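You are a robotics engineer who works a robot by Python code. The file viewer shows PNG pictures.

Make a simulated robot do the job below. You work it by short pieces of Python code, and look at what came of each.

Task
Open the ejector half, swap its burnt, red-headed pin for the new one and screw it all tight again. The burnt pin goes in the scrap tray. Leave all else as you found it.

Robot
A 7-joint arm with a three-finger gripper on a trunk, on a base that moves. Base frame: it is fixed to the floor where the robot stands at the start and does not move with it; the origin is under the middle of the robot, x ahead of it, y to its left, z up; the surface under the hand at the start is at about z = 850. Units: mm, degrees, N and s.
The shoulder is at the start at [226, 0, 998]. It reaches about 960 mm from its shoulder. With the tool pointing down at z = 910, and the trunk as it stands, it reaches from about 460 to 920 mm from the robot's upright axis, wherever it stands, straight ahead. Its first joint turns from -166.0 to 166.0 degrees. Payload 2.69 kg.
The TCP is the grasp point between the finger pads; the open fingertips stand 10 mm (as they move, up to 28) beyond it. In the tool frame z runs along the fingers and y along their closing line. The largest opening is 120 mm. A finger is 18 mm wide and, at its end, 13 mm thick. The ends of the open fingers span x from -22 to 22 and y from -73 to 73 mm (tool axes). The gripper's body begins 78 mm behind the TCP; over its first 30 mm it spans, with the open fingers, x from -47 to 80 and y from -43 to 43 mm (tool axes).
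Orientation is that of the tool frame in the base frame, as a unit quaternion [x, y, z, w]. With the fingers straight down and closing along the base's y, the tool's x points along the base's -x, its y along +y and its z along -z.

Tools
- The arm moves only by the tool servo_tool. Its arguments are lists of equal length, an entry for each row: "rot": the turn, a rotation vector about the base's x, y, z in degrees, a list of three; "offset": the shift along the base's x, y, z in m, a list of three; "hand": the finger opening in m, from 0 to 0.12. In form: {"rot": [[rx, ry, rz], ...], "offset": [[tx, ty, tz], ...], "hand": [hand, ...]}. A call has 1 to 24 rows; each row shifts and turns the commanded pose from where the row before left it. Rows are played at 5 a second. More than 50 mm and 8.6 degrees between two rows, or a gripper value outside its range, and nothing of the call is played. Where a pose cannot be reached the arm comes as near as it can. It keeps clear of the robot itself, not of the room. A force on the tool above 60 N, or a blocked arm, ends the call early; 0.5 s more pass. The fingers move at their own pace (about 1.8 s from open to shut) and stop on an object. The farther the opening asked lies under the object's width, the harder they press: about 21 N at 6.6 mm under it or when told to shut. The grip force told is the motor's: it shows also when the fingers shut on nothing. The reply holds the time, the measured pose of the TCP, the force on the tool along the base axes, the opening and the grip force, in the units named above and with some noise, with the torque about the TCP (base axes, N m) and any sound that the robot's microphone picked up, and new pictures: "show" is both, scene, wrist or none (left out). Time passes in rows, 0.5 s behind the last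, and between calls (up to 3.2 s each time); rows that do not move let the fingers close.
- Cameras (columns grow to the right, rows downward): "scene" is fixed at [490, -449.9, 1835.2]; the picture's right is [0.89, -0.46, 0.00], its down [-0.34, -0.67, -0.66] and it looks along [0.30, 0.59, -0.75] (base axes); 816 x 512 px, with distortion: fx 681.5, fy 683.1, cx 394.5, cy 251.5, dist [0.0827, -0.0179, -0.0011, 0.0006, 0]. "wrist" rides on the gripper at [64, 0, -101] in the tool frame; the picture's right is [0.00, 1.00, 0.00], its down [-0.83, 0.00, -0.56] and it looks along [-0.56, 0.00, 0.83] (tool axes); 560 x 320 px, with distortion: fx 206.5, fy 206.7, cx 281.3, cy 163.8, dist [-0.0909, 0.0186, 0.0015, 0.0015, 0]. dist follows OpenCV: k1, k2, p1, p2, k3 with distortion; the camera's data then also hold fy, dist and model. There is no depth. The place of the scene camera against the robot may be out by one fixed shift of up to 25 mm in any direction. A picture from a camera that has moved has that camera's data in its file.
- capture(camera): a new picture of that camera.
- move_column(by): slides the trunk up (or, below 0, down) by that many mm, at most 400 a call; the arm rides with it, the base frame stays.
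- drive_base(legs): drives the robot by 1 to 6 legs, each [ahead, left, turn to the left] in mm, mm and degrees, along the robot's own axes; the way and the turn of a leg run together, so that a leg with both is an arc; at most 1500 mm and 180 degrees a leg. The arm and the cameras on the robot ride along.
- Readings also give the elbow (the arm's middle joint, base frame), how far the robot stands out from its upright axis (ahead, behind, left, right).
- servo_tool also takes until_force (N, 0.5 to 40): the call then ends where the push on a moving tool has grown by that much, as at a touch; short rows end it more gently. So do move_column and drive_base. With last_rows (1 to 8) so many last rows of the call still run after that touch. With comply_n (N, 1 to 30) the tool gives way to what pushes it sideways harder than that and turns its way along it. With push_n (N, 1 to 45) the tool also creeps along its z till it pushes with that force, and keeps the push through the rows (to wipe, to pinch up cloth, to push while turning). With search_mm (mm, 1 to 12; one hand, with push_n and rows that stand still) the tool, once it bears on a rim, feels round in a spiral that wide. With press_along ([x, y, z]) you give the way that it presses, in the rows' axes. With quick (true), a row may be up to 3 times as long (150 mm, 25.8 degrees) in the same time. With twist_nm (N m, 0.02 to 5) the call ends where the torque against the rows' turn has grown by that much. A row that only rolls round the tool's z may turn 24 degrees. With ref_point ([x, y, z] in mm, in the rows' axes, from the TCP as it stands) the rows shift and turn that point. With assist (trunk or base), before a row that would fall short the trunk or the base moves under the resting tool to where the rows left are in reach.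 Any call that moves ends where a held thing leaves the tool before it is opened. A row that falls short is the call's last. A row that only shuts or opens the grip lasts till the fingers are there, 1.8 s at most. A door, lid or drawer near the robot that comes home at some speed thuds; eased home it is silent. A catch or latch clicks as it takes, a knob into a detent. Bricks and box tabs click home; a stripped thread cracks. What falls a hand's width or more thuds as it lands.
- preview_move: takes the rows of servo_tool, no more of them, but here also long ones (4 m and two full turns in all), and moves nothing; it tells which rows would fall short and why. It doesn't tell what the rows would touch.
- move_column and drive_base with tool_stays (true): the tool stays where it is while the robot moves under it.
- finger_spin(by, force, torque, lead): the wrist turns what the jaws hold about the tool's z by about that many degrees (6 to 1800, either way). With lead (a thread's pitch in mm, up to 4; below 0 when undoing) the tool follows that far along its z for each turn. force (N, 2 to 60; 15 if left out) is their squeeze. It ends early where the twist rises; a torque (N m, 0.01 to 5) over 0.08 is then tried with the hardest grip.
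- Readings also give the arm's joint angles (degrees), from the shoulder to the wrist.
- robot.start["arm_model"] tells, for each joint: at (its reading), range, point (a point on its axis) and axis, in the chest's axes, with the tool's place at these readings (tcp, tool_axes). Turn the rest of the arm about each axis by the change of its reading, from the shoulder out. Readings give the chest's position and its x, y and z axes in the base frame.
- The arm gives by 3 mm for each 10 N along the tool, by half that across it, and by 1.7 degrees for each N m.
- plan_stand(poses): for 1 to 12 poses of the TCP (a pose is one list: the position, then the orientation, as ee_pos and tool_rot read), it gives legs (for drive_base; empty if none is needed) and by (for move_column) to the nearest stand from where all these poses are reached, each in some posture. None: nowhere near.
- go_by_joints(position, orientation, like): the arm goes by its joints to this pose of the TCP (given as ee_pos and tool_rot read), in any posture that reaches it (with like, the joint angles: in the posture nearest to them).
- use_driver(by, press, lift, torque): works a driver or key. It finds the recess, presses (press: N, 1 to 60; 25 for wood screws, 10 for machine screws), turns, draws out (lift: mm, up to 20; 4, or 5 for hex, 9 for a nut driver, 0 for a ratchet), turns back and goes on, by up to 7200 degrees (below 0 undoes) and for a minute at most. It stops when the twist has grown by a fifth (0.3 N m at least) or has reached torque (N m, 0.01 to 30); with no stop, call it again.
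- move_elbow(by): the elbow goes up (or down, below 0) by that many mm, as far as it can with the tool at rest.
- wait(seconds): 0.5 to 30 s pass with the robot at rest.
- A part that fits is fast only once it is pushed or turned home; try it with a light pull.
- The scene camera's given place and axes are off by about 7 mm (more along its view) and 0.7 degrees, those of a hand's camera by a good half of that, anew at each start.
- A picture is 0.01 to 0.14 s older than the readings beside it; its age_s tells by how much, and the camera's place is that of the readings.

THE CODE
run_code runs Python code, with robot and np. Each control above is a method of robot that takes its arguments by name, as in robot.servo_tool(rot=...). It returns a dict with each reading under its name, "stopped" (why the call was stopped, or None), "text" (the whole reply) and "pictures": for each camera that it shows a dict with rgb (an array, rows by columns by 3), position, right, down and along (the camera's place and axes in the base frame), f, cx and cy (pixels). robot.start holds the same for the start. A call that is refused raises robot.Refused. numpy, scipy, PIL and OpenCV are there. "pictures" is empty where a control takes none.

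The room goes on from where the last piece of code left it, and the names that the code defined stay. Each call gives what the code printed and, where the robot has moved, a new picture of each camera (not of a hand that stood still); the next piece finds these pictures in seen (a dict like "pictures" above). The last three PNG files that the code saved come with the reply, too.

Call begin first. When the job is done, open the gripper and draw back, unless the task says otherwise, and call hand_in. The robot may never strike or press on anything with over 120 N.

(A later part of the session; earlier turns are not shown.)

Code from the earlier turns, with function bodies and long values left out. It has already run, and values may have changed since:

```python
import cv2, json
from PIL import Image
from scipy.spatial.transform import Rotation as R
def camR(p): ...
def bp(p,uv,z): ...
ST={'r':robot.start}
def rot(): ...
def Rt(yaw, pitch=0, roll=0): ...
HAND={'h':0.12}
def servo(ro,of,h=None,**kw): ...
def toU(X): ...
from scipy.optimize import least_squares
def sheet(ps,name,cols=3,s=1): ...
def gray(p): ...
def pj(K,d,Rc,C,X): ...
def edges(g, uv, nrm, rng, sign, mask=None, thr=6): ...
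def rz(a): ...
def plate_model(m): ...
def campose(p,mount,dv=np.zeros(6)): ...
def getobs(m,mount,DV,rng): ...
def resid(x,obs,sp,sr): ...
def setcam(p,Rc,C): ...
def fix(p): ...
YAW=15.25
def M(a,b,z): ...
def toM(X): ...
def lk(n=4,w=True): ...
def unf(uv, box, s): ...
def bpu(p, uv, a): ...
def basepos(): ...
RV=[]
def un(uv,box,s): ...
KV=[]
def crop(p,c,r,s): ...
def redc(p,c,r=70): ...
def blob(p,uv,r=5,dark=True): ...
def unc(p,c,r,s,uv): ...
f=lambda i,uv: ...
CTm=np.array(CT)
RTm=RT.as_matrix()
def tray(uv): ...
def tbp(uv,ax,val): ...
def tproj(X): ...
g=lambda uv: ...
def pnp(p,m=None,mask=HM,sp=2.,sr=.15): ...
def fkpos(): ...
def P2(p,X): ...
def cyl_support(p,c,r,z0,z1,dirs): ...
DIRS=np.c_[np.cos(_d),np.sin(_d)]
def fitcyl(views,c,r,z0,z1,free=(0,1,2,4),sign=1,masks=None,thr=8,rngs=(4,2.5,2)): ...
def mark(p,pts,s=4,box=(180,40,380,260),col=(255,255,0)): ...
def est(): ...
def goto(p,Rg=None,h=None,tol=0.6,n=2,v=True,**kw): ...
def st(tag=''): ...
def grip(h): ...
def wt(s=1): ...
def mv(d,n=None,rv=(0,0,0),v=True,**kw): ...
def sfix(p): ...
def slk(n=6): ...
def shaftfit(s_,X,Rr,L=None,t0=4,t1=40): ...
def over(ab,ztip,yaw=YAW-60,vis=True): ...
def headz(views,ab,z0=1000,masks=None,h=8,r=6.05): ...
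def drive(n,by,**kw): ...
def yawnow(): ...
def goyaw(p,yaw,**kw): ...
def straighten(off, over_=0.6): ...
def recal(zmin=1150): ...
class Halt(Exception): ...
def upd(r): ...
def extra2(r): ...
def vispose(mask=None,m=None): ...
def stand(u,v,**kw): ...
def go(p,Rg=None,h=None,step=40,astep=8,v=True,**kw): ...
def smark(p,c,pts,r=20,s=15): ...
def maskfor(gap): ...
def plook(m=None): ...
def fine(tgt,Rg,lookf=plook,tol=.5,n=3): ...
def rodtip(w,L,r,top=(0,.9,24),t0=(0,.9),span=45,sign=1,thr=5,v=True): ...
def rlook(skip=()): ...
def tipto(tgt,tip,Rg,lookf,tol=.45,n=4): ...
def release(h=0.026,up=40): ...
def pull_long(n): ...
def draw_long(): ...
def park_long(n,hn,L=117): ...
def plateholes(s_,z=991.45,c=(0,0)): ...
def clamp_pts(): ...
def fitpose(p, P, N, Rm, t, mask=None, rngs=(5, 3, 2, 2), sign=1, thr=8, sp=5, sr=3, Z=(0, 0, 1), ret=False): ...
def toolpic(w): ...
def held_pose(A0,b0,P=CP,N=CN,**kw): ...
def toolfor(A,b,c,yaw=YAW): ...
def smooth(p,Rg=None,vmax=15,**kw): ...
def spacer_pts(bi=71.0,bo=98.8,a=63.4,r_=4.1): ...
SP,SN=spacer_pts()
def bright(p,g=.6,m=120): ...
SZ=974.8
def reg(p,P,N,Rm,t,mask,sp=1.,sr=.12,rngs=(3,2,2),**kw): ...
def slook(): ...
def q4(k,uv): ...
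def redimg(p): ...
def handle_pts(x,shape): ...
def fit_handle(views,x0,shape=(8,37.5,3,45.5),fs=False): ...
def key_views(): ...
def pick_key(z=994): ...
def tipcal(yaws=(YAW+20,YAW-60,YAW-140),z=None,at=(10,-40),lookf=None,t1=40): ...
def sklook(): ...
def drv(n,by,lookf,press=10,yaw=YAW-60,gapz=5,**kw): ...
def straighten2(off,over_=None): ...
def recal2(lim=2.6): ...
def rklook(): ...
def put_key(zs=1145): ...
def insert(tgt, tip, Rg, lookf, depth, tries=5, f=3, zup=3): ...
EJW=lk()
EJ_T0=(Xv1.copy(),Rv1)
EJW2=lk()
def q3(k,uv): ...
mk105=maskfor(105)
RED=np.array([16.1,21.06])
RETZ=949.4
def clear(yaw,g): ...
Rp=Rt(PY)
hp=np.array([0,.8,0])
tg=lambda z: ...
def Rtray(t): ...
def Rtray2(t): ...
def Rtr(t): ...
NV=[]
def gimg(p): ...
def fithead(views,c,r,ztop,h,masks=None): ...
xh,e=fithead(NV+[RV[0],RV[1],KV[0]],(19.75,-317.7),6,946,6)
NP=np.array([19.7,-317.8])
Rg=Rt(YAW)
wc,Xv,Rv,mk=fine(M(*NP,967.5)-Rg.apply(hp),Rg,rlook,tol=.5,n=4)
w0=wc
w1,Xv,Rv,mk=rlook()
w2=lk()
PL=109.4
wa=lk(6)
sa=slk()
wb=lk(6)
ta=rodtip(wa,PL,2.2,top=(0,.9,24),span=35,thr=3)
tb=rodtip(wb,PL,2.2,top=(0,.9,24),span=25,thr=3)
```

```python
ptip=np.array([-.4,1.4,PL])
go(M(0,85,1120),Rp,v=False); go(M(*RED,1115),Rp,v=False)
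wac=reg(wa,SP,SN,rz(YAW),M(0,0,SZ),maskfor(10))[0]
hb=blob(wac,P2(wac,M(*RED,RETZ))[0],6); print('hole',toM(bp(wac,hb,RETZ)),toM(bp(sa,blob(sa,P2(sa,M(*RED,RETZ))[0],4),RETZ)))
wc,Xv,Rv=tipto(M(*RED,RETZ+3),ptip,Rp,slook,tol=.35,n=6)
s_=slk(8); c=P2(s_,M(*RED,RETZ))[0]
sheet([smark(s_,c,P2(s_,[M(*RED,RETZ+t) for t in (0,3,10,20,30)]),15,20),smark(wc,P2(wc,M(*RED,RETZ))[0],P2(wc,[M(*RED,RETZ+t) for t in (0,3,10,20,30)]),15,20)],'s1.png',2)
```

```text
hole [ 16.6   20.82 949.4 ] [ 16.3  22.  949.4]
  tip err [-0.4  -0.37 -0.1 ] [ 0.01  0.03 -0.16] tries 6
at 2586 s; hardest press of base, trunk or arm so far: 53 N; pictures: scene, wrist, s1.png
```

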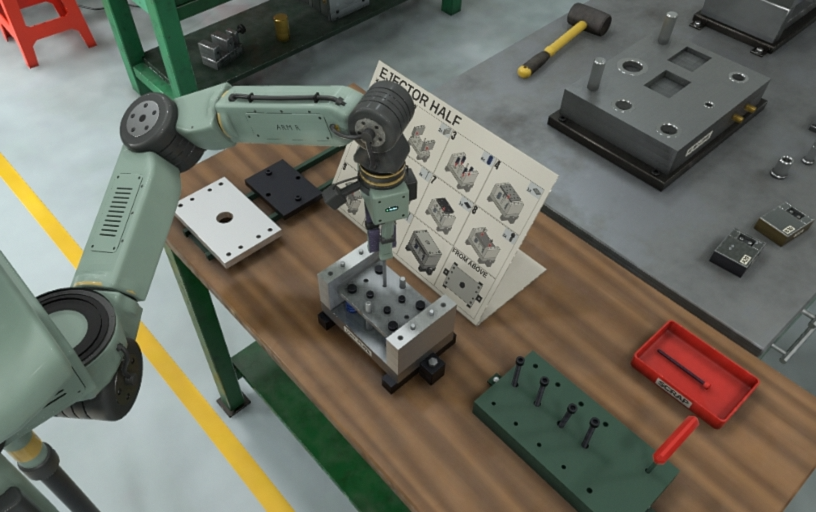

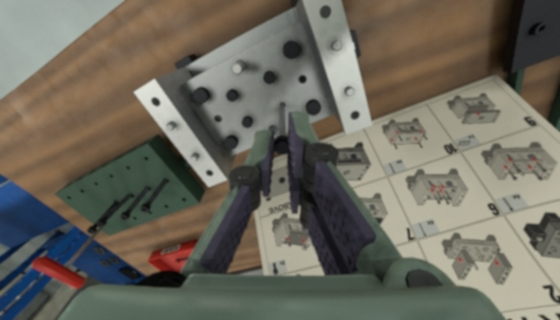

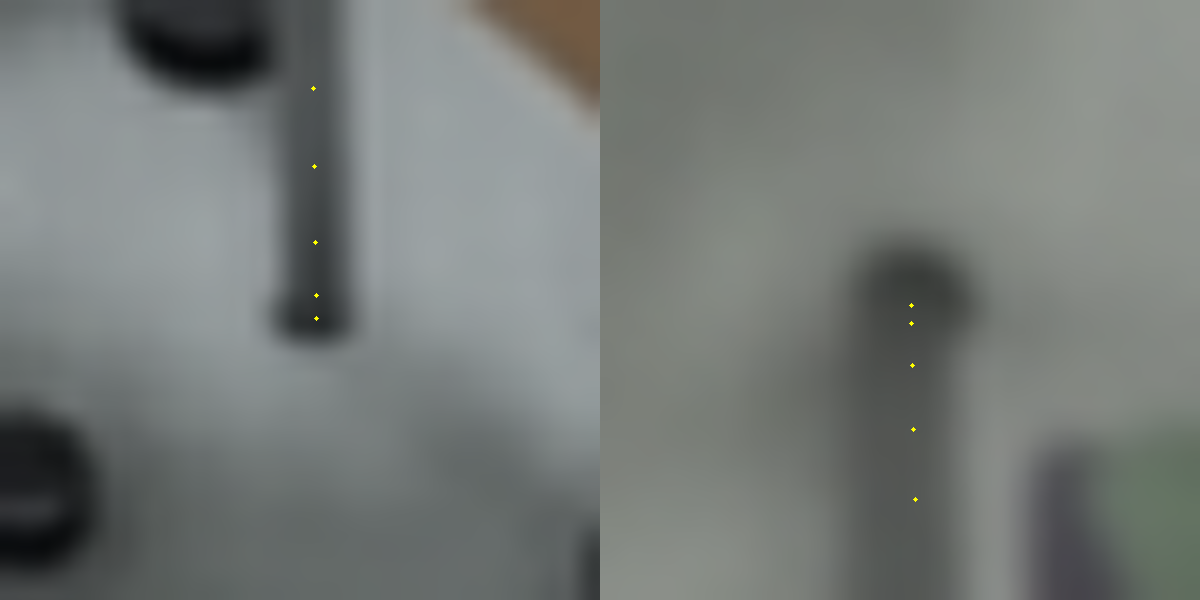

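```python
mv((.3,.5,-.5),1,v=False)
r=mv((0,0,-12),18,until_force=3); wt(.5); wc,Xv,Rv,mk=slook(); print(toM(Xv+Rv.apply(ptip)),toM(Xv+Rv.apply([0,1.1,22])))
```

```text
mv M [  14.9   20.  1048.9] ypr [-9.4 -0.  -0.3] F [-0.2  0.3 -0.5] T [-0.02  0.01 -0.01] gap 9.8 gf 20.5 q [ -42  110   69  101 -115 -106  -41]
wait M [  15.    19.8 1048.9] ypr [-9.4 -0.1 -0.2] F [-0.2  0.3 -0.6] T [ 0.02  0.   -0.01] gap 9.8 gf 21.2 q [ -42  110   69  101 -115 -106  -41]
   >> mean force: [-0.33, 0.0, -0.42]
[ 16.18  20.94 940.48] [  15.78   20.75 1027.88]
at 2591 s; hardest press of base, trunk or arm so far: 53 N; pictures: scene, wrist
```

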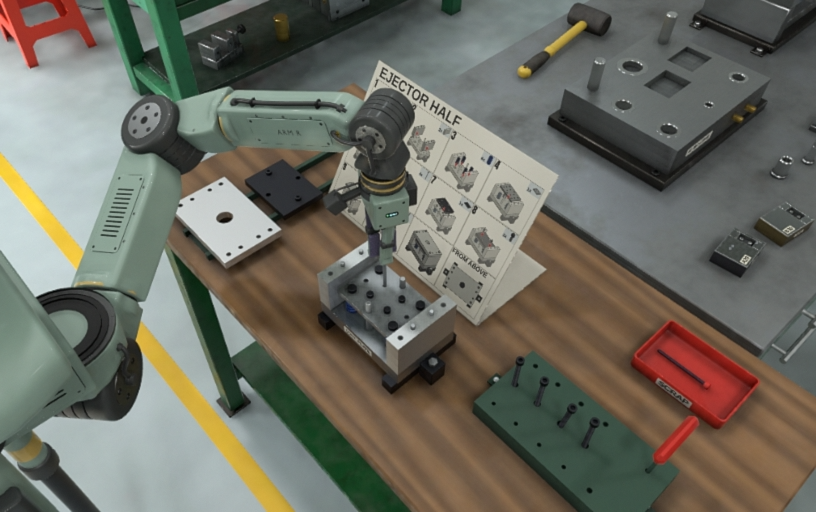

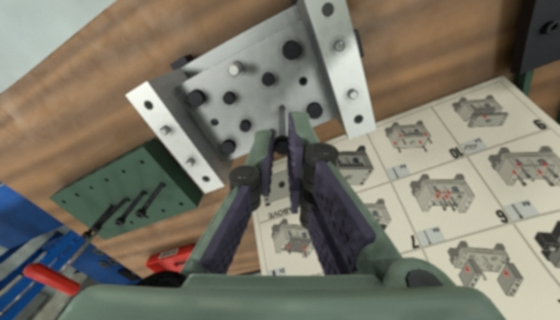

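```python
r=mv((0,0,-34),24,until_force=3)
if r['stopped']: raise Halt()
hd=np.array([0,1.1,22])
for i in range(4):
    wc,Xv,Rv,mk=slook(); e=toM(Xv+Rv.apply(hd))[:2]-RED; print(e,toM(Xv+Rv.apply(ptip)))
    if np.linalg.norm(e)<.4: break
    mv((-e[0],-e[1],-.2),1,v=False)
r=mv((0,0,-12),18,until_force=3); wt(.5); wc,Xv,Rv,mk=slook(); print(toM(Xv+Rv.apply(ptip)),toM(Xv+Rv.apply(hd)))
```

```text
mv M [  15.6   21.1 1015.4] ypr [-9.4 -0.1 -0.2] F [ 0.   0.1 -0.9] T [-0.03  0.01  0.02] gap 9.8 gf 20.6 q [ -43  107   71  104 -112 -103  -42]
[-0.47  0.22] [ 16.11  21.56 905.7 ]
[-0.11 -0.48] [ 16.18  21.01 905.61]
[-0.22 -0.49] [ 16.26  20.94 905.62]
[-0.   0.2] [ 16.45  21.55 905.43]
mv M [  15.9   21.4 1003.8] ypr [-9.3 -0.2 -0.6] F [-2.2 -2.   1. ] T [-0.08  0.1   0.04] gap 9.8 gf 21.0 q [ -43  106   72  105 -111 -102  -42]
wait M [  16.    21.3 1003.8] ypr [-9.3 -0.2 -0.6] F [-1.2 -2.6  0.6] T [-0.09  0.09 -0.02] gap 9.8 gf 21.2 q [ -43  106   72  105 -111 -102  -42]
   >> mean force: [-1.41, -2.06, 1.27]
[ 16.67  21.74 893.61] [ 16.36  21.72 981.01]
at 2604 s; hardest press of base, trunk or arm so far: 53 N; pictures: scene, wrist
```

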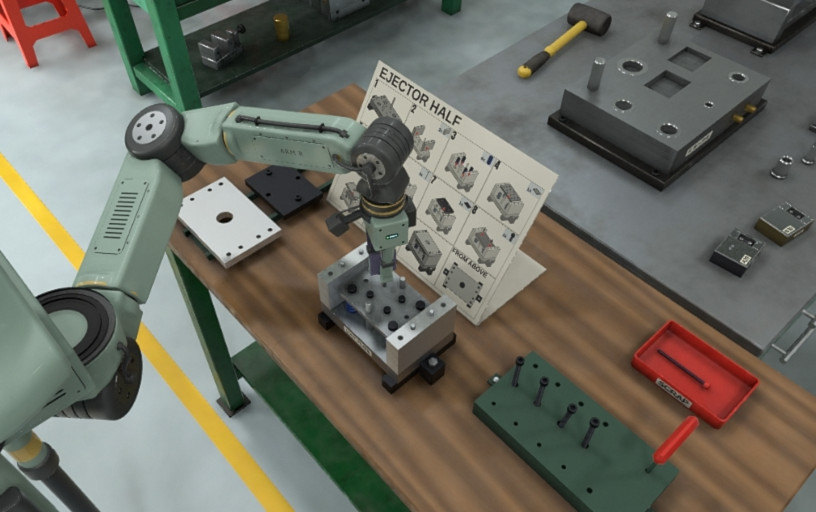

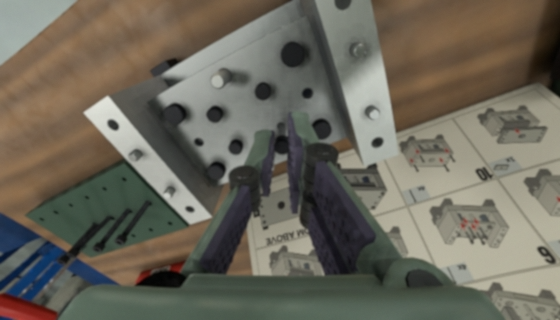

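```python
mv((-.4,-.7,0),1)
r=mv((0,0,-14),14,until_force=5); wt(.5)
wc,Xv,Rv,mk=slook(); print(toM(Xv+Rv.apply(hd)))
r=mv((0,0,978.3-Xv[2]),14,until_force=5); wt(.5)
wc,Xv,Rv,mk=slook(); print(toM(Xv+Rv.apply(ptip)),toM(Xv))
```

```text
mv M [  15.5   20.7 1001.5] ypr [-9.5 -0.2 -0.2] F [-1.   0.1  0.8] T [-0.    0.02  0.02] gap 9.8 gf 20.5 q [ -43  106   72  106 -111 -102  -42]
mv M [ 15.   20.3 989.4] ypr [-9.5 -0.2 -0.1] F [ 0.2  1.1 -1.4] T [ 0.04 -0.01 -0.03] gap 9.8 gf 20.6 q [ -44  106   73  107 -110 -100  -43]
wait M [ 15.2  20.3 989.3] ypr [-9.5 -0.2 -0.2] F [ 0.1  0.3 -0.9] T [0.02 0.01 0.02] gap 9.8 gf 21.2 q [ -44  106   73  107 -110 -100  -43]
   >> mean force: [0.49, 0.42, -0.21]
[ 15.42  21.15 966.64]
mv M [ 16.   20.6 979.5] ypr [-9.5 -0.2 -0.2] F [ 0.9 -0.2  0.3] T [-0.01 -0.02 -0.02] gap 9.8 gf 21.2 q [ -44  105   74  107 -109 -100  -43]
wait M [ 15.8  20.4 979.3] ypr [-9.5 -0.2 -0.2] F [0.  0.1 1.2] T [ 0.04  0.02 -0.02] gap 9.8 gf 20.9 q [ -44  105   74  108 -109 -100  -43]
   >> mean force: [-0.22, 0.22, 0.02]
[ 16.53  20.94 868.68] [ 15.4   19.68 978.07]
at 2613 s; hardest press of base, trunk or arm so far: 53 N; pictures: scene, wrist
```

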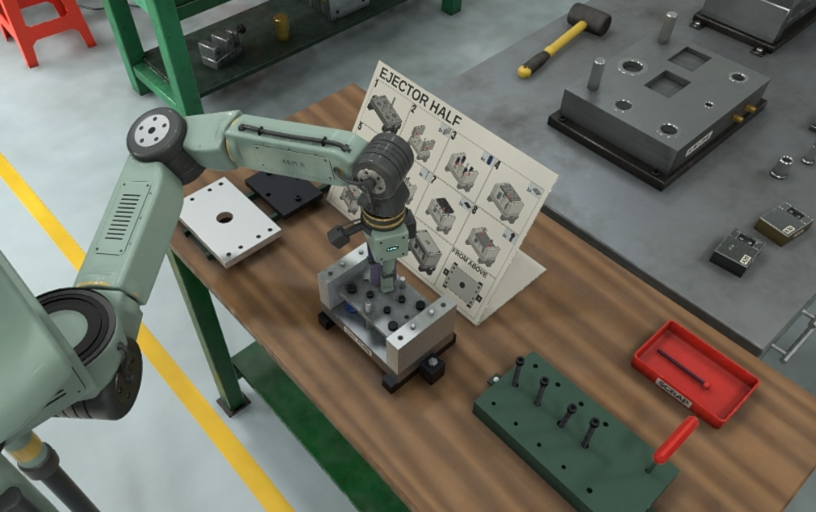

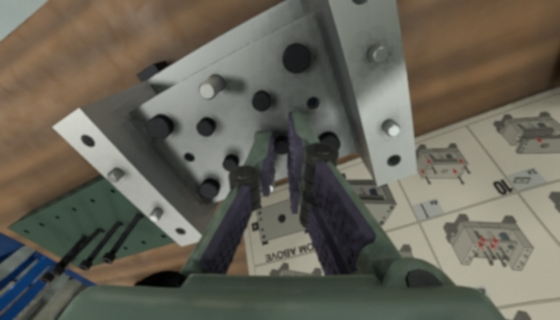

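```python
grip(.017); mv((0,0,35),7); grip(.105)
IV2=[]
for (a,b,z,yaw) in [(10,20,1010,YAW),(-25,20,1005,YAW),(10,20,1010,YAW-45),(10,45,1012,YAW-90),(0,0,1020,YAW-90)]:
    goyaw(M(a,b,z),yaw,v=False); IV2.append(slook()[0])
for n,c,r_ in [('e1',(-16,21),6),('e2',(-16,-21),6),('e3',(16,-21),6),('new',(16,21),6),('r1',(-30,50),8),('r2',(30,50),8),('r3',(30,-50),8),('r4',(-30,-50),8)]:
    x_,e,k=fitcyl(IV2,c,r_,949.4,956,masks=[mk105]*5); print(n,x_,round(e,2),k)
sheet([crop(p,(281,115),100,3) for p in IV2]+[crop(slk(),(385,300),50,6)],'s1.png',3)
```

```text
grip M [ 15.8  20.4 979.4] ypr [-9.5 -0.2 -0.2] F [-0.9 -0.1 -0.2] T [0.01 0.02 0.01] gap 17.1 gf 0.1 q [ -44  105   74  108 -109 -100  -43]
   >> mean force: [-0.16, -0.21, -0.08]
mv M [  15.5   20.2 1013.4] ypr [-9.5 -0.2 -0.2] F [-0.4  0.1  1. ] T [-0.02  0.04 -0.02] gap 17.1 gf 0.0 q [ -43  107   72  105 -112 -102  -42]
grip M [  15.8   20.3 1013. ] ypr [-9.5 -0.2 -0.2] F [-0.  -1.2 -0.4] T [-0.02 -0.03 -0.02] gap 104.7 gf 0.0 q [ -43  107   72  105 -112 -102  -42]
   >> mean force: [-0.11, -0.06, -0.09]
e1 [-15.97  21.02   5.68 949.4  956.2 ] 0.11 5
e2 [-16.02 -21.34   5.54 949.4  956.25] 0.14 5
e3 [ 16.23 -21.34   5.52 949.4  956.14] 0.1 5
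new [ 16.42  20.88   5.63 949.4  956.08] 0.1 5
r1 [-30.12  50.15   7.75 949.4  956.02] 0.17 5
r2 [ 30.35  50.23   7.65 949.4  956.11] 0.13 5
r3 [ 30.34 -50.54   7.48 949.4  956.31] 0.09 4
r4 [-30.   -50.61   7.64 949.4  956.63] 0.14 4
at 2626 s; hardest press of base, trunk or arm so far: 53 N; pictures: scene, wrist, s1.png
```

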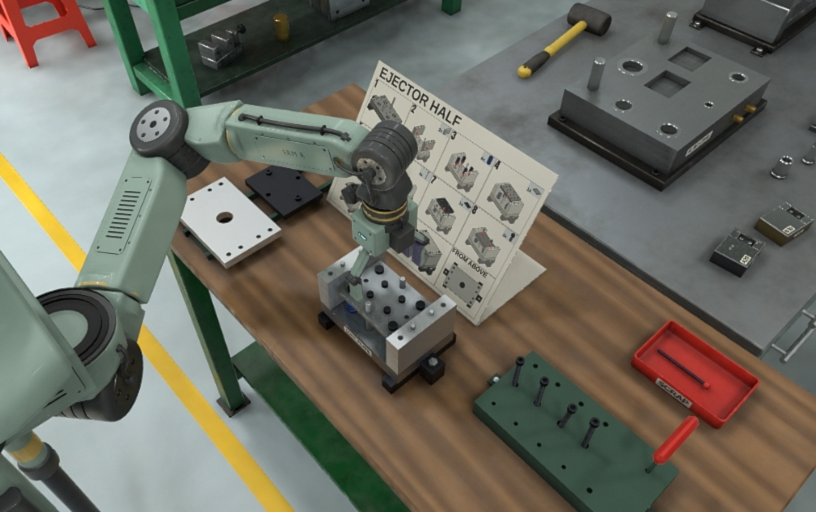

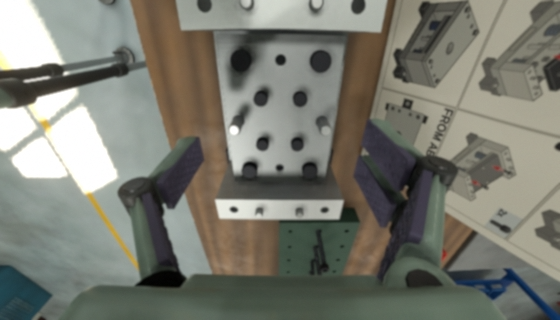

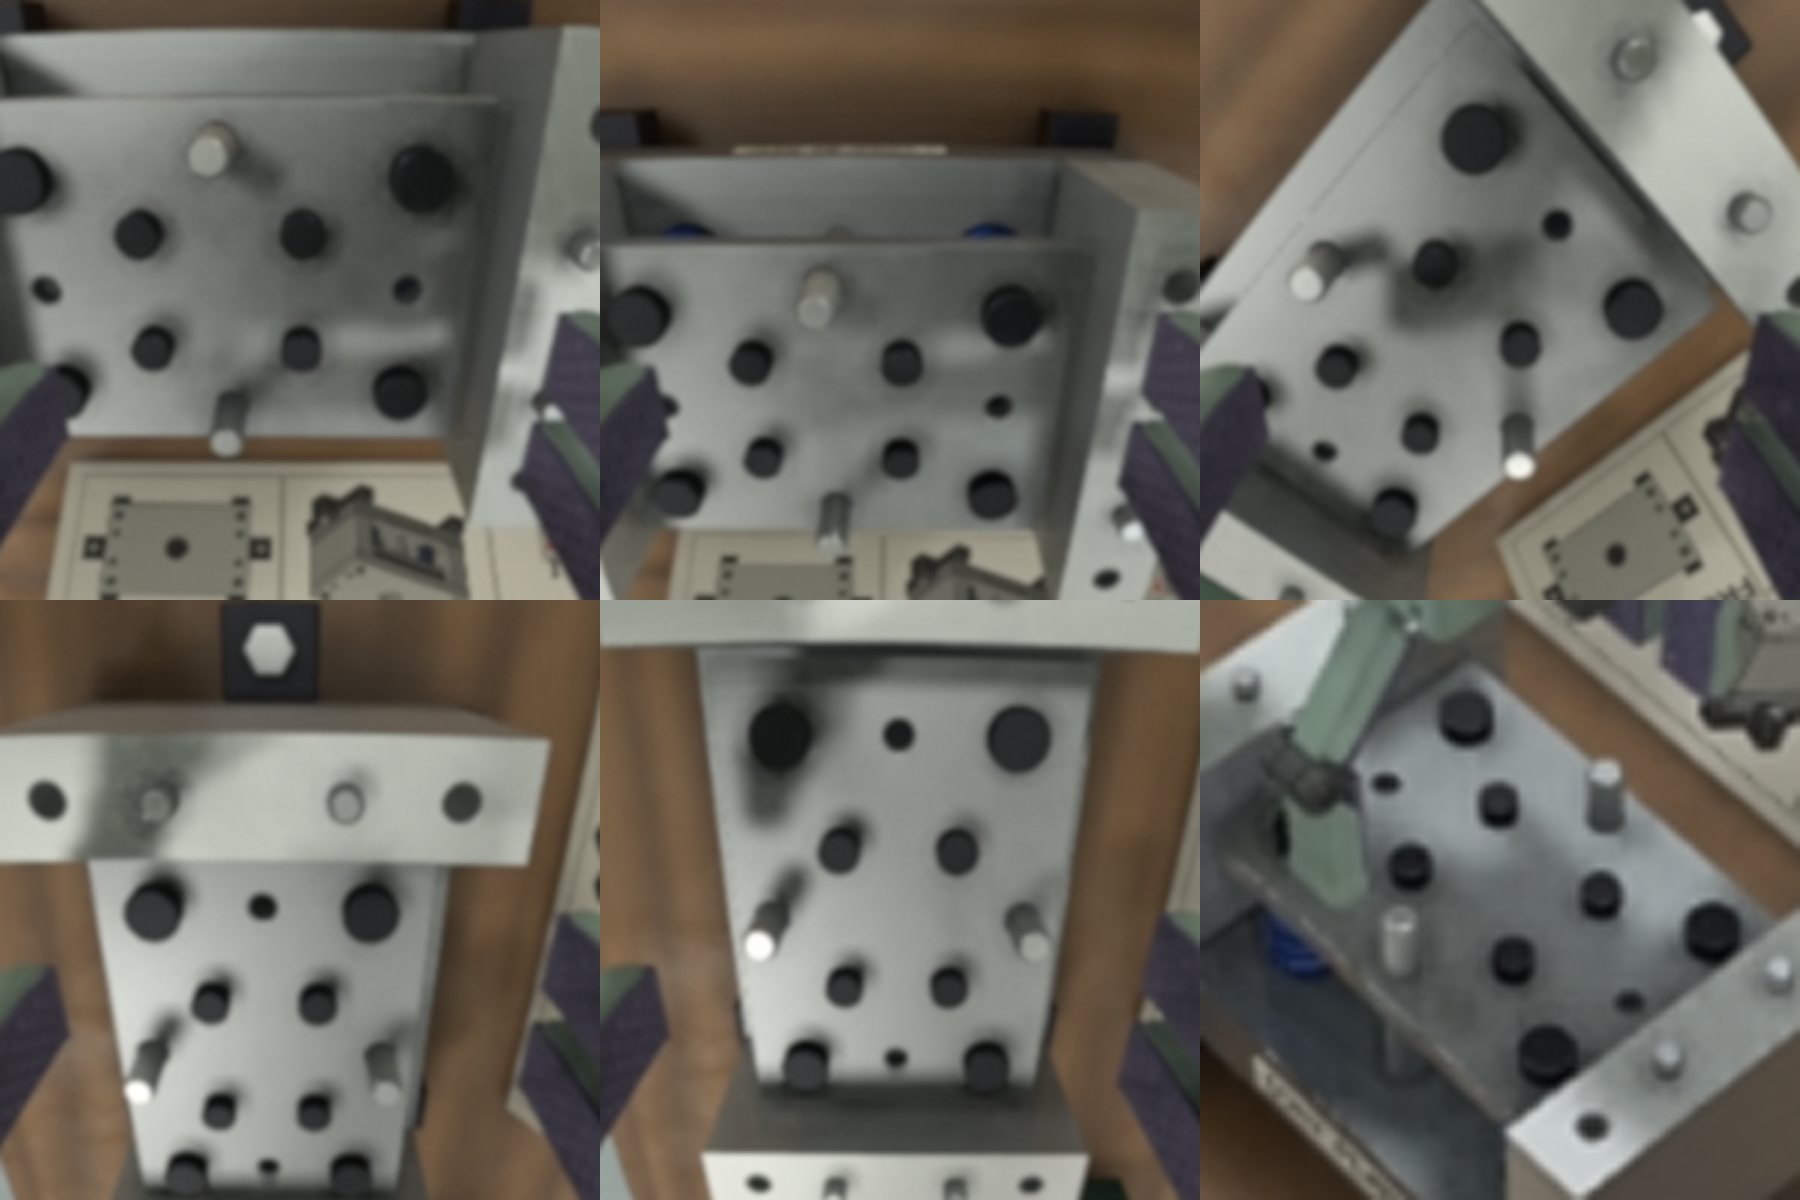

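```python
def ej_pts(a=47.9,b=68.0):
    P=[];N=[]
    for s in (-1,1):
        for t in np.linspace(-.95,.95,36): P.append([s*a,t*b,0]);N.append([s,0,0])
        for t in np.linspace(-.9,.9,26): P.append([t*a,s*b,0]);N.append([0,s,0])
    return np.array(P),np.array(N)
EP,EN=ej_pts()
def sq(p):
    q=dict(p); q['rgb']=np.sqrt(p['rgb']/255.)*255; return q
A0=EJ_T0[1].as_matrix().T@rz(YAW); b0=EJ_T0[1].inv().apply(M(0,0,963)-EJ_T0[0]); print(b0)
def ej_in_tool(w,A,b):
    A_,b_,E,res=fitpose(sq(toolpic(w)),EP,EN,A,b,maskfor(96),ret=True,thr=4,sp=3,sr=.7,rngs=(4,2.5,2)); print('  ej in tool',np.round(b_,2),np.round(R.from_matrix(A_@A0.T).as_rotvec(degrees=True),2),len(E),round(res,2)); return A_,b_,E
Ae,be,E=ej_in_tool(EJW,A0,b0); Ae2,be2,E2=ej_in_tool(EJW2,A0,b0)
sheet([mark(EJW,E,3,(150,10,410,260)),mark(EJW2,E2,3,(150,10,410,260))],'s1.png',2)
go(M(0,0,1060),Rt(YAW-90),v=False); stand(150,120); go(M(0,330,1060),Rt(YAW-90),v=False); go(M(68,390,1000),Rt(YAW-90),v=False); go(M(68,390,930),Rt(YAW-90))
w=lk(); A_,b_,E,res=fitpose(sq(w),EP,EN,rz(YAW),M(67.7,389.5,880.7),maskfor(105),ret=True,thr=4,sp=3,sr=.5); print(toM(b_),R.from_matrix(rz(YAW).T@A_).as_rotvec(degrees=True),res,len(E))
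Image.fromarray(mark(w,E,3,(150,10,410,260))).save('s2.png')
```

```text
[ 0.47  0.2  11.59]
  ej in tool [ 0.49  0.26 11.12] [-0.06  0.47 -0.02] 94 0.09
  ej in tool [ 0.56  0.27 10.69] [0.18 0.17 0.09] 82 0.09
base [154. 120.] M [   1.6   52.9 1060.8] ypr [-75.   -0.3   0.1] F [ 0.2 -0.1 -0.1] T [-0.02  0.01 -0.03] gap 104.7 gf 0.1 q [ -40  111   68  101 -116 -106   21]
go M [ 71.4 389.2 931.4] ypr [-74.4  -0.    0.3] F [0.9 0.9 0.6] T [ 0.04  0.02 -0.01] gap 104.7 gf 0.1 q [ -70  100   81   91 -100  -98   67]
[ 68.94 390.31 881.41] [ 0.29  0.13 -0.16] 0.097016071192226 78
at 2633 s; hardest press of base, trunk or arm so far: 53 N; pictures: scene, wrist, s1.png, s2.png
```

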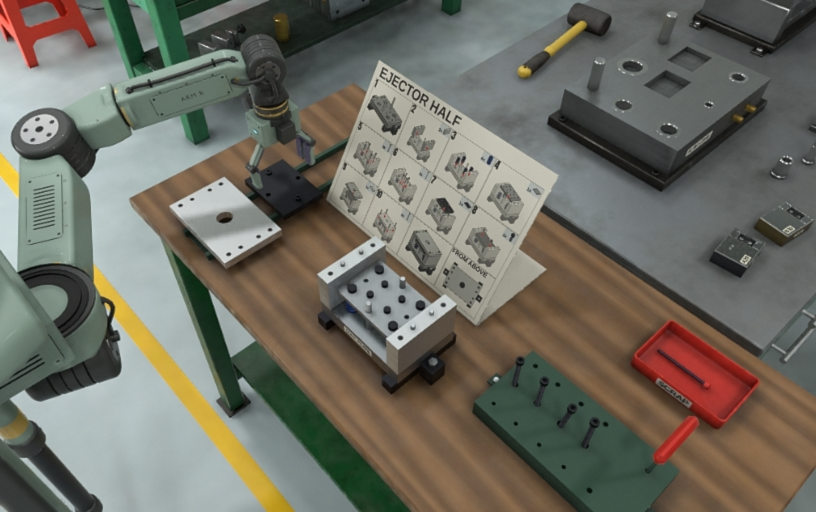

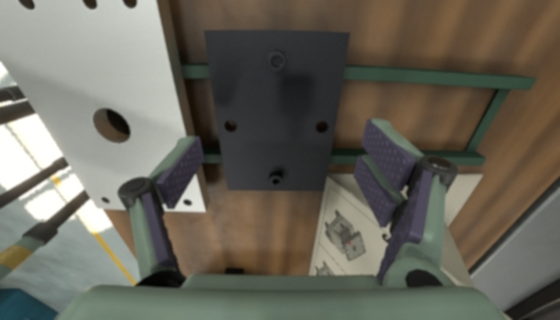

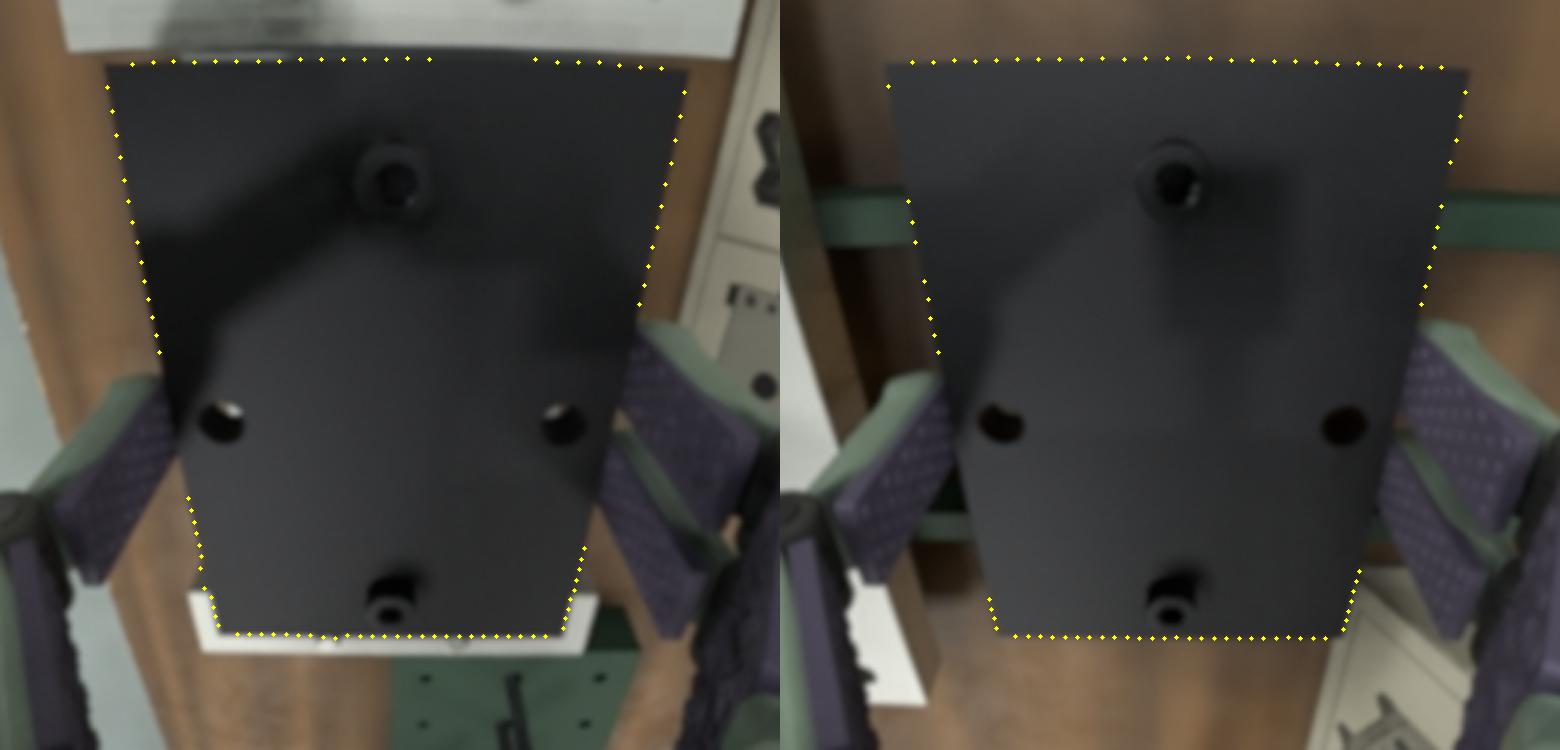

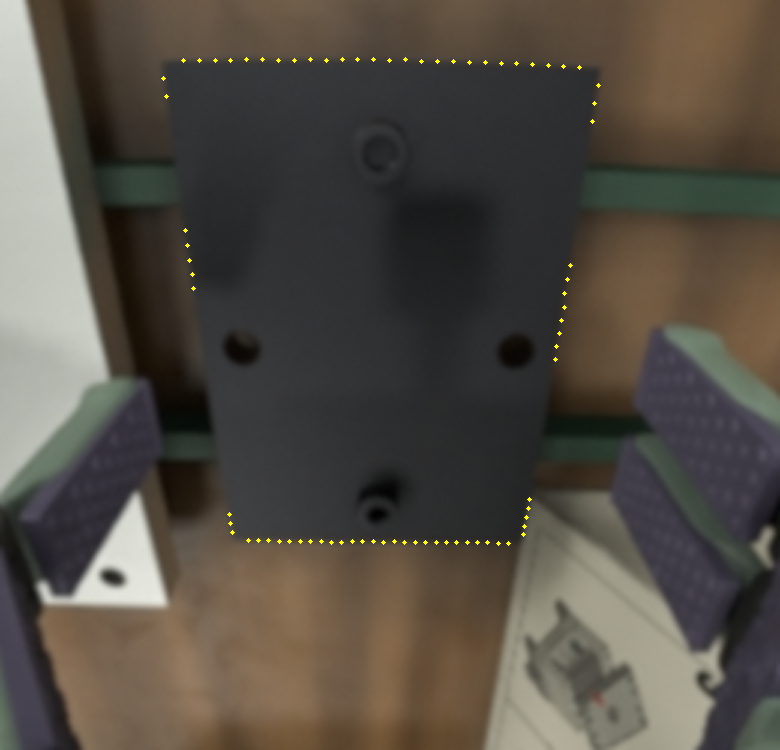

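```python
def center_on(Pm,Nm,Aw,bw,A_des,b_des,pre=lambda p:p,tol=.5,n=4,**kw):
    for i in range(n+1):
        w=lk(3); A=rot().as_matrix().T@Aw; b=rot().inv().apply(bw-est())
        A_,b_,E,res=fitpose(pre(toolpic(w)),Pm,Nm,A,b,maskfor(ST['r']['finger_gap']),ret=True,**kw)
        d=rot().apply(b_-b_des); dyaw=R.from_matrix(rot().as_matrix()@A_@A_des.T@rot().as_matrix().T).as_rotvec(degrees=True)[2]
        lev=(Rt(yawnow())*rot().inv()).as_rotvec(degrees=True); lev[2]=dyaw
        if (np.linalg.norm(d[:2])<tol and abs(d[2])<1 and np.linalg.norm(lev)<.35) or i==n: break
        if np.linalg.norm(d)>6: raise Halt()
        servo([lev if np.linalg.norm(lev)>.25 else lev*0],[d/1000])
    print('  centred: in tool',np.round(b_,2),'rot',np.round(lev,2),len(E),round(res,2)); return A_,b_
EJB=(A_,b_)
go(M(68.5,390,910),Rt(YAW-90),v=False)
center_on(EP,EN,*EJB,A0,np.array([0,0.2,28]),sq,thr=4,sp=3,sr=.4)
r=mv((0,0,-17.3),12,until_force=4)
if r['stopped']: raise Halt()
center_on(EP,EN,*EJB,A0,np.array([0,0.2,10.6]),sq,thr=4,sp=3,sr=.4)
grip(0.0)
mv((0,0,12),10); wt(1); mv((0,0,25),10); F=wt(1)
Ae,be,E=ej_in_tool(lk(),A0,b0)
```

```text
centred: in tool [-0.36 -0.11 28.81] rot [-0.23 -0.11 -0.03] 92 0.09
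mv M [ 69.8 390.9 892. ] ypr [-74.9   0.3  -0. ] F [-0.8 -0.2 -0.3] T [-0.01  0.01  0.  ] gap 104.7 gf 0.0 q [-71  97  84  93 -98 -96  67]
  centred: in tool [ 0.63 -0.01 11.61] rot [-0.07 -0.09 -0.02] 83 0.11
grip M [ 68.8 389.  892.7] ypr [-74.9   0.1  -0.1] F [-0.7  1.  -0.1] T [-0.16 -0.5   0.1 ] gap 95.8 gf 21.1 q [-71  97  84  93 -98 -96  67]
   >> mean force: [-0.42, -0.2, 0.82]
mv M [ 67.7 390.6 903.6] ypr [-74.9   0.2   0. ] F [  1.1   0.2 -12.7] T [ 0.01 -0.02  0.01] gap 95.8 gf 20.3 q [-71  98  83  93 -98 -97  67]
wait M [ 69.2 390.3 903.3] ypr [-74.9   0.1  -0.1] F [  0.5  -0.  -12.8] T [-0.02  0.01  0.01] gap 95.8 gf 20.6 q [-71  98  83  93 -98 -97  67]
   >> mean force: [0.35, -0.26, -13.2]
mv M [ 69.  390.7 929.3] ypr [-74.9   0.1  -0.1] F [ -0.5  -0.2 -12.8] T [ 0.    0.01 -0.02] gap 95.8 gf 20.9 q [ -70  100   81   91 -100  -99   68]
wait M [ 69.  390.7 929.2] ypr [-74.9   0.1  -0.1] F [  0.4  -0.  -12. ] T [-0.01  0.01  0.01] gap 95.8 gf 20.7 q [ -70  100   81   91 -100  -99   68]
   >> mean force: [-0.15, 0.02, -12.65]
  ej in tool [ 0.59  0.05 10.83] [0.1  0.4  0.04] 82 0.08
at 2652 s; hardest press of base, trunk or arm so far: 53 N; pictures: scene, wrist
```

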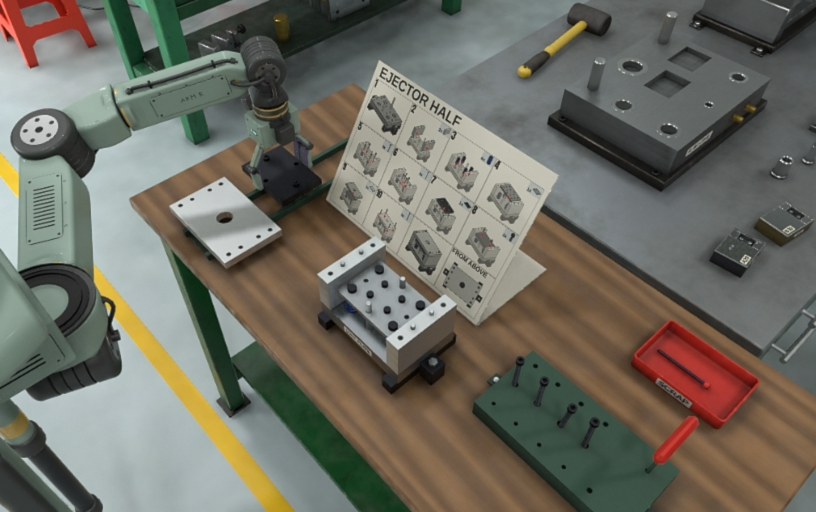

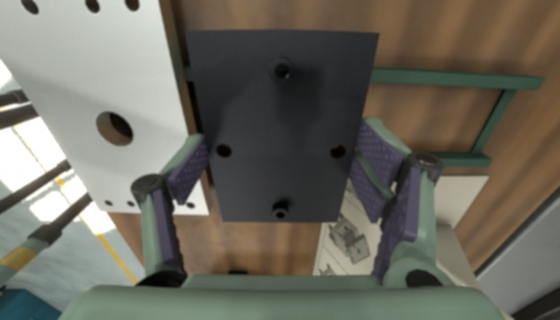

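```python
def boxmask(mk,A,b,ha,hb,th):
    pts=[]
    for z in (0,-th):
        for t in np.linspace(-1,1,15):
            pts+=[[ha,t*hb,z],[-ha,t*hb,z],[t*ha,hb,z],[t*ha,-hb,z]]
    uv=tproj(np.array(pts)@A.T+b); m=mk.astype(np.uint8).copy(); cv2.fillConvexPoly(m,cv2.convexHull(uv.astype(np.float32)).round().astype(np.int32),0)
    return cv2.erode(m,np.ones((7,7),np.uint8)).astype(bool)
def ejlook():
    w_=lk(4); mk=boxmask(maskfor(96),Ae,be,48,68,14)
    wc,n,res=reg(w_,SP,SN,rz(YAW),M(0,0,SZ),mk,sr=.08); Rtool=camR(wc)@RTm.T; Xv=wc['position']-Rtool@CTm
    print('   n',n,'res',round(res,2),'vis-est',np.round(toU(Xv-est()),2))
    if n<20 or res>.3 or np.linalg.norm(Xv-est())>2.5: print('  (vision rejected)'); return w_,est(),rot(),mk
    return wc,Xv,R.from_matrix(Rtool),mk
smooth(M(68,390,1000),Rt(YAW-90),10); smooth(M(0,330,1050),Rt(YAW-90),10); smooth(M(-.2,-.5,1050),Rt(YAW-90))
smooth(M(-.2,-.5,1008),Rt(YAW-90),6)
Ae,be,E=ej_in_tool(lk(),Ae,be)
Rej=Rt(YAW-90)
def ejpose(Xv,Rv):
    return toM(Xv+Rv.apply(be)), R.from_matrix(rz(YAW).T@Rv.as_matrix()@Ae).as_rotvec(degrees=True)
for i in range(4):
    wc,Xv,Rv,mk=ejlook(); c,e=ejpose(Xv,Rv); print(c,e)
    if np.linalg.norm(c[:2])<.45 and abs(e[2])<.25: break
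    mv((-c[0],-c[1],-1.5),1,rv=(0,0,-e[2] if abs(e[2])>.2 else 0),v=False)
vis_=wc['rgb'].copy(); vis_[~mk]//=2; Image.fromarray(mark({'rgb':vis_},P2(wc,SP@rz(YAW).T+M(0,0,SZ)),3,(130,0,430,270))).save('s1.png')
```

```text
smooth M [  68.   389.8 1000.1] ypr [-74.9   0.1  -0.1] F [  0.8  -0.  -13.3] T [0.   0.04 0.  ] gap 95.8 gf 20.4 q [ -69  105   76   86 -104 -104   69]
smooth M [   0.6  329.5 1051.2] ypr [-74.9  -0.3   0.1] F [ -0.6  -0.2 -12.2] T [-0.02  0.01  0.01] gap 95.8 gf 20.6 q [ -75  109   68  100 -114 -107   57]
smooth M [   0.2   -1.4 1049. ] ypr [-74.7  -0.1  -0.1] F [  0.1   0.6 -12.7] T [-0.02  0.03 -0.02] gap 95.8 gf 20.5 q [ -34  115   73  100 -118 -101   18]
smooth M [  -1.9   -0.8 1008.1] ypr [-74.9  -0.1  -0.1] F [  0.9   0.1 -12.8] T [-0.02 -0.    0.  ] gap 95.8 gf 21.1 q [ -34  112   76  104 -115  -98   16]
  ej in tool [ 0.61  0.26 11.38] [-0.05  0.28  0.04] 94 0.09
   n 48 res 0.08 vis-est [ 0.7  -0.09 -0.07]
[ -0.99  -0.08 996.84] [ 0.28 -0.14 -0.  ]
   n 65 res 0.09 vis-est [ 0.08 -1.   -0.36]
[ -0.29  -0.23 995.24] [ 0.26 -0.12 -0.01]
at 2671 s; hardest press of base, trunk or arm so far: 53 N; pictures: scene, wrist, s1.png
```

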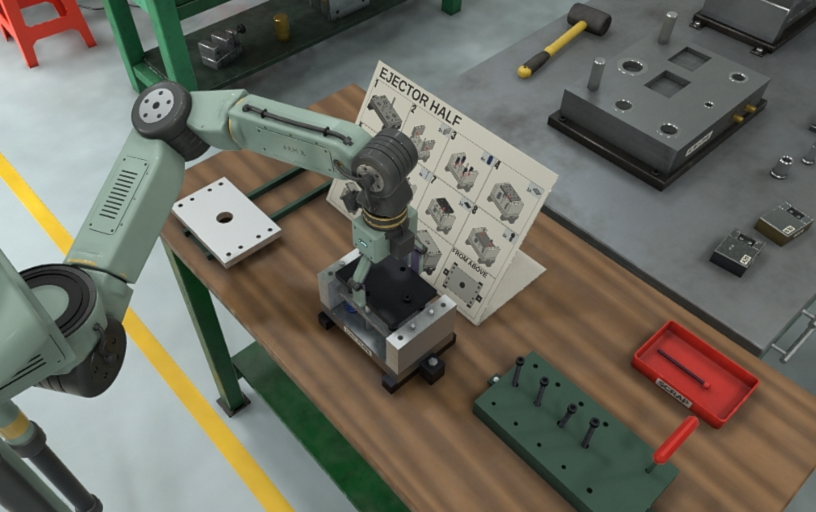

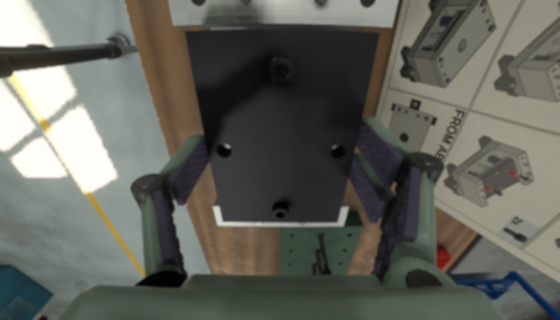

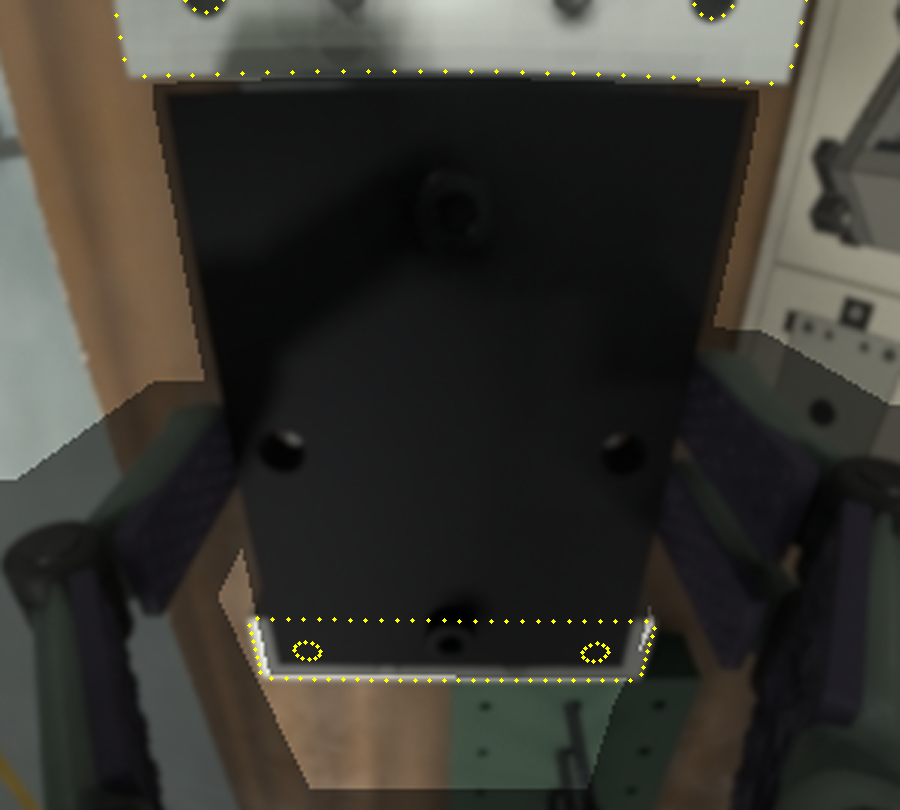

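```python
r=mv((.2,.1,-8),8,until_force=4)
wc,Xv,Rv,mk=ejlook(); c,e=ejpose(Xv,Rv); print(c,e)
if np.linalg.norm(c[:2])>.5: mv((-c[0],-c[1],-.3),1,v=False); wc,Xv,Rv,mk=ejlook(); c,e=ejpose(Xv,Rv); print(c,e)
r=mv((0,0,-12),20,until_force=5); wt(1)
wc,Xv,Rv,mk=ejlook(); c,e=ejpose(Xv,Rv); print(c,e)
```

```text
mv M [ -1.1   0.7 999.2] ypr [-74.7  -0.2  -0. ] F [ -0.1  -0.1 -13.6] T [-0.03 -0.01 -0.02] gap 95.8 gf 20.9 q [ -35  111   76  104 -114  -97   16]
   n 65 res 0.08 vis-est [ 0.77 -0.06 -0.05]
[ -0.04   1.21 987.79] [ 0.29 -0.09 -0.06]
   n 53 res 0.05 vis-est [ 0.6   0.1  -0.37]
[ -0.07  -1.09 987.18] [ 0.28 -0.12 -0.1 ]
mv M [ -0.8  -1.6 995.5] ypr [-74.6   0.2   0. ] F [ -0.7   0.6 -12.4] T [ 0.01  0.09 -0.01] gap 95.8 gf 20.8 q [ -34  111   77  104 -114  -97   16]
   >> stopped in row 10: the force on the tool changed by as much as was asked; 
wait M [ -0.9  -1.2 996.1] ypr [-74.6   0.    0. ] F [  0.5   0.4 -12.4] T [-0.02 -0.    0.03] gap 95.8 gf 21.2 q [ -34  111   76  104 -114  -97   16]
   >> mean force: [-0.07, 0.29, -12.85]
   n 61 res 0.09 vis-est [ 0.16 -0.22 -0.  ]
[ -0.21  -1.48 985.09] [ 0.5  -0.09  0.03]
at 2679 s; hardest press of base, trunk or arm so far: 53 N; pictures: scene, wrist
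```

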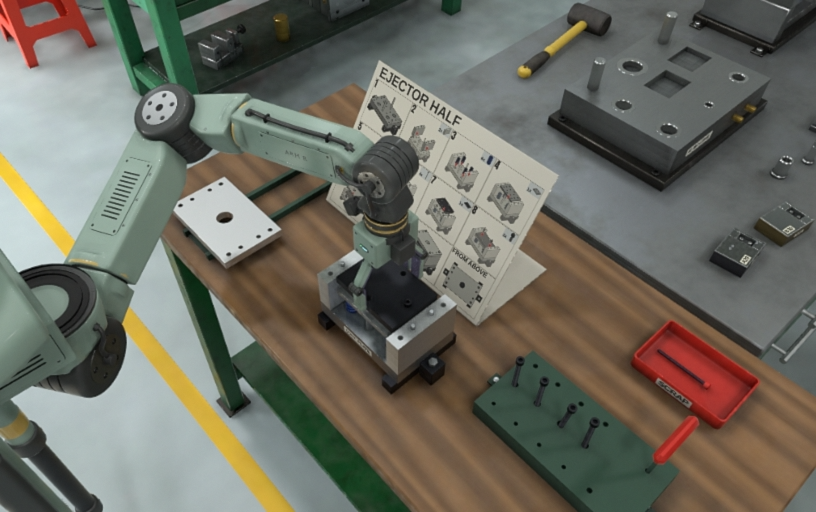

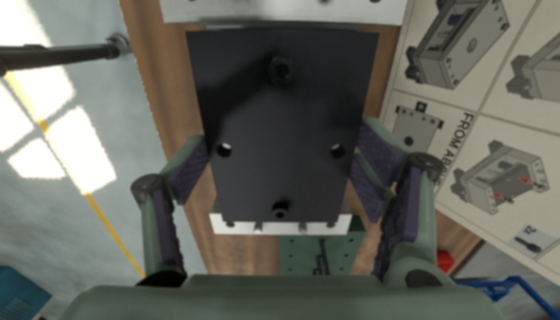

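```python
for k in range(4):
    mv((-c[0]*.8,-c[1]*.75,0),1,v=False); wc,Xv,Rv,mk=ejlook(); c,e=ejpose(Xv,Rv); print(c,e)
    if np.linalg.norm(c[:2])<.6: break
r=mv((0,0,-10),20,until_force=6); wt(1)
wc,Xv,Rv,mk=ejlook(); c,e=ejpose(Xv,Rv); print(c,e)
```

```text
n 68 res 0.12 vis-est [ 0.29 -0.53  0.34]
[ -0.1   -0.02 984.78] [ 0.51 -0.07  0.01]
mv M [ -0.6  -0.1 987.4] ypr [-74.6   0.    0. ] F [  0.3  -1.6 -12. ] T [-0.03 -0.02 -0.01] gap 95.8 gf 20.6 q [ -34  110   77  105 -113  -96   16]
wait M [ -0.5  -0.  987.4] ypr [-74.7   0.    0. ] F [ -0.4  -2.5 -13.3] T [-0.04  0.04  0.04] gap 95.8 gf 21.1 q [ -34  110   77  105 -113  -96   16]
   >> mean force: [0.76, -2.14, -12.14]
   n 76 res 0.08 vis-est [ 0.44 -0.14 -0.4 ]
[  0.17   0.43 975.62] [ 0.36 -0.14  0.03]
at 2686 s; hardest press of base, trunk or arm so far: 53 N; pictures: scene, wrist
```

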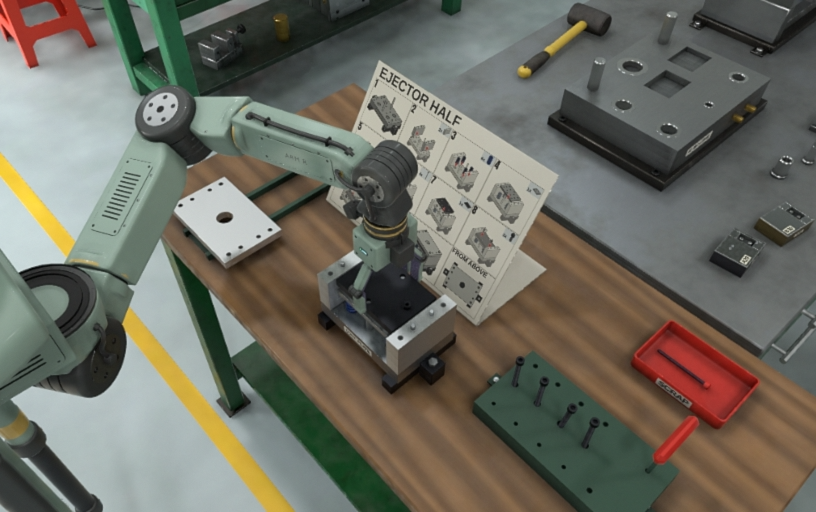

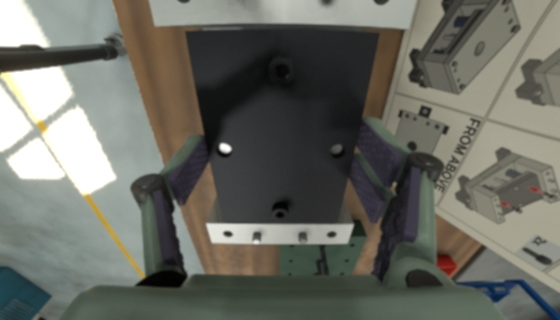

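```python
mv((0,-.5,-.5),1,v=False)
r=mv((0,0,-14),24,until_force=7); F=wt(1)
wc,Xv,Rv,mk=ejlook(); c,e=ejpose(Xv,Rv); print(c,e)
for i in range(8):
    if F[2]>-1.5: break
    mv((0,0,-1.3),2,v=False); F=wt(1)
wc,Xv,Rv,mk=ejlook(); c,e=ejpose(Xv,Rv); print(c,e)
```

```text
mv M [ -0.2  -1.4 975.5] ypr [-74.7   0.1  -0.1] F [ -1.9   0.6 -12.8] T [-0.01  0.04  0.  ] gap 95.8 gf 21.0 q [ -34  109   78  106 -112  -96   15]
   >> stopped in row 24: the force on the tool changed by as much as was asked; 
wait M [  0.5  -0.9 976.5] ypr [-74.7   0.1  -0.1] F [ -2.9   0.6 -13.4] T [0.01 0.04 0.  ] gap 95.8 gf 20.5 q [ -34  109   78  106 -112  -96   15]
   >> mean force: [-2.45, 0.05, -13.75]
   n 79 res 0.15 vis-est [-0.28  0.04  0.05]
[  0.42  -0.18 965.2 ] [ 0.47 -0.04  0.01]
wait M [  0.1  -1.  975.6] ypr [-74.7   0.2   0. ] F [ -1.9   0.8 -11.9] T [0.05 0.02 0.03] gap 95.8 gf 20.4 q [ -34  109   78  106 -112  -96   15]
   >> mean force: [-2.76, 0.03, -11.9]
wait M [  0.2  -0.8 975. ] ypr [-74.7   0.3  -0. ] F [  1.1   3.3 -10.3] T [0.12 0.15 0.  ] gap 95.8 gf 21.4 q [ -34  109   78  106 -112  -96   15]
   >> mean force: [-1.34, 2.67, -9.91]
wait M [ -0.2  -0.5 974.8] ypr [-74.7   0.1  -0.1] F [-0.1 -1.2 -5.5] T [-0.08 -0.32  0.03] gap 95.8 gf 20.5 q [ -34  109   78  106 -112  -96   15]
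   >> mean force: [1.01, -0.4, -5.65]
wait M [  0.3  -1.4 975.1] ypr [-74.7   0.2   0. ] F [1.1 1.1 1.8] T [ 0.09  0.58 -0.11] gap 95.8 gf 20.8 q [ -34  109   78  106 -112  -96   15]
   >> mean force: [-0.05, 0.36, -0.06]
   n 76 res 0.15 vis-est [-0.56  0.83  0.04]
[ -0.05   0.28 963.72] [ 0.48 -0.11 -0.03]
at 2700 s; hardest press of base, trunk or arm so far: 53 N; pictures: scene, wrist
```

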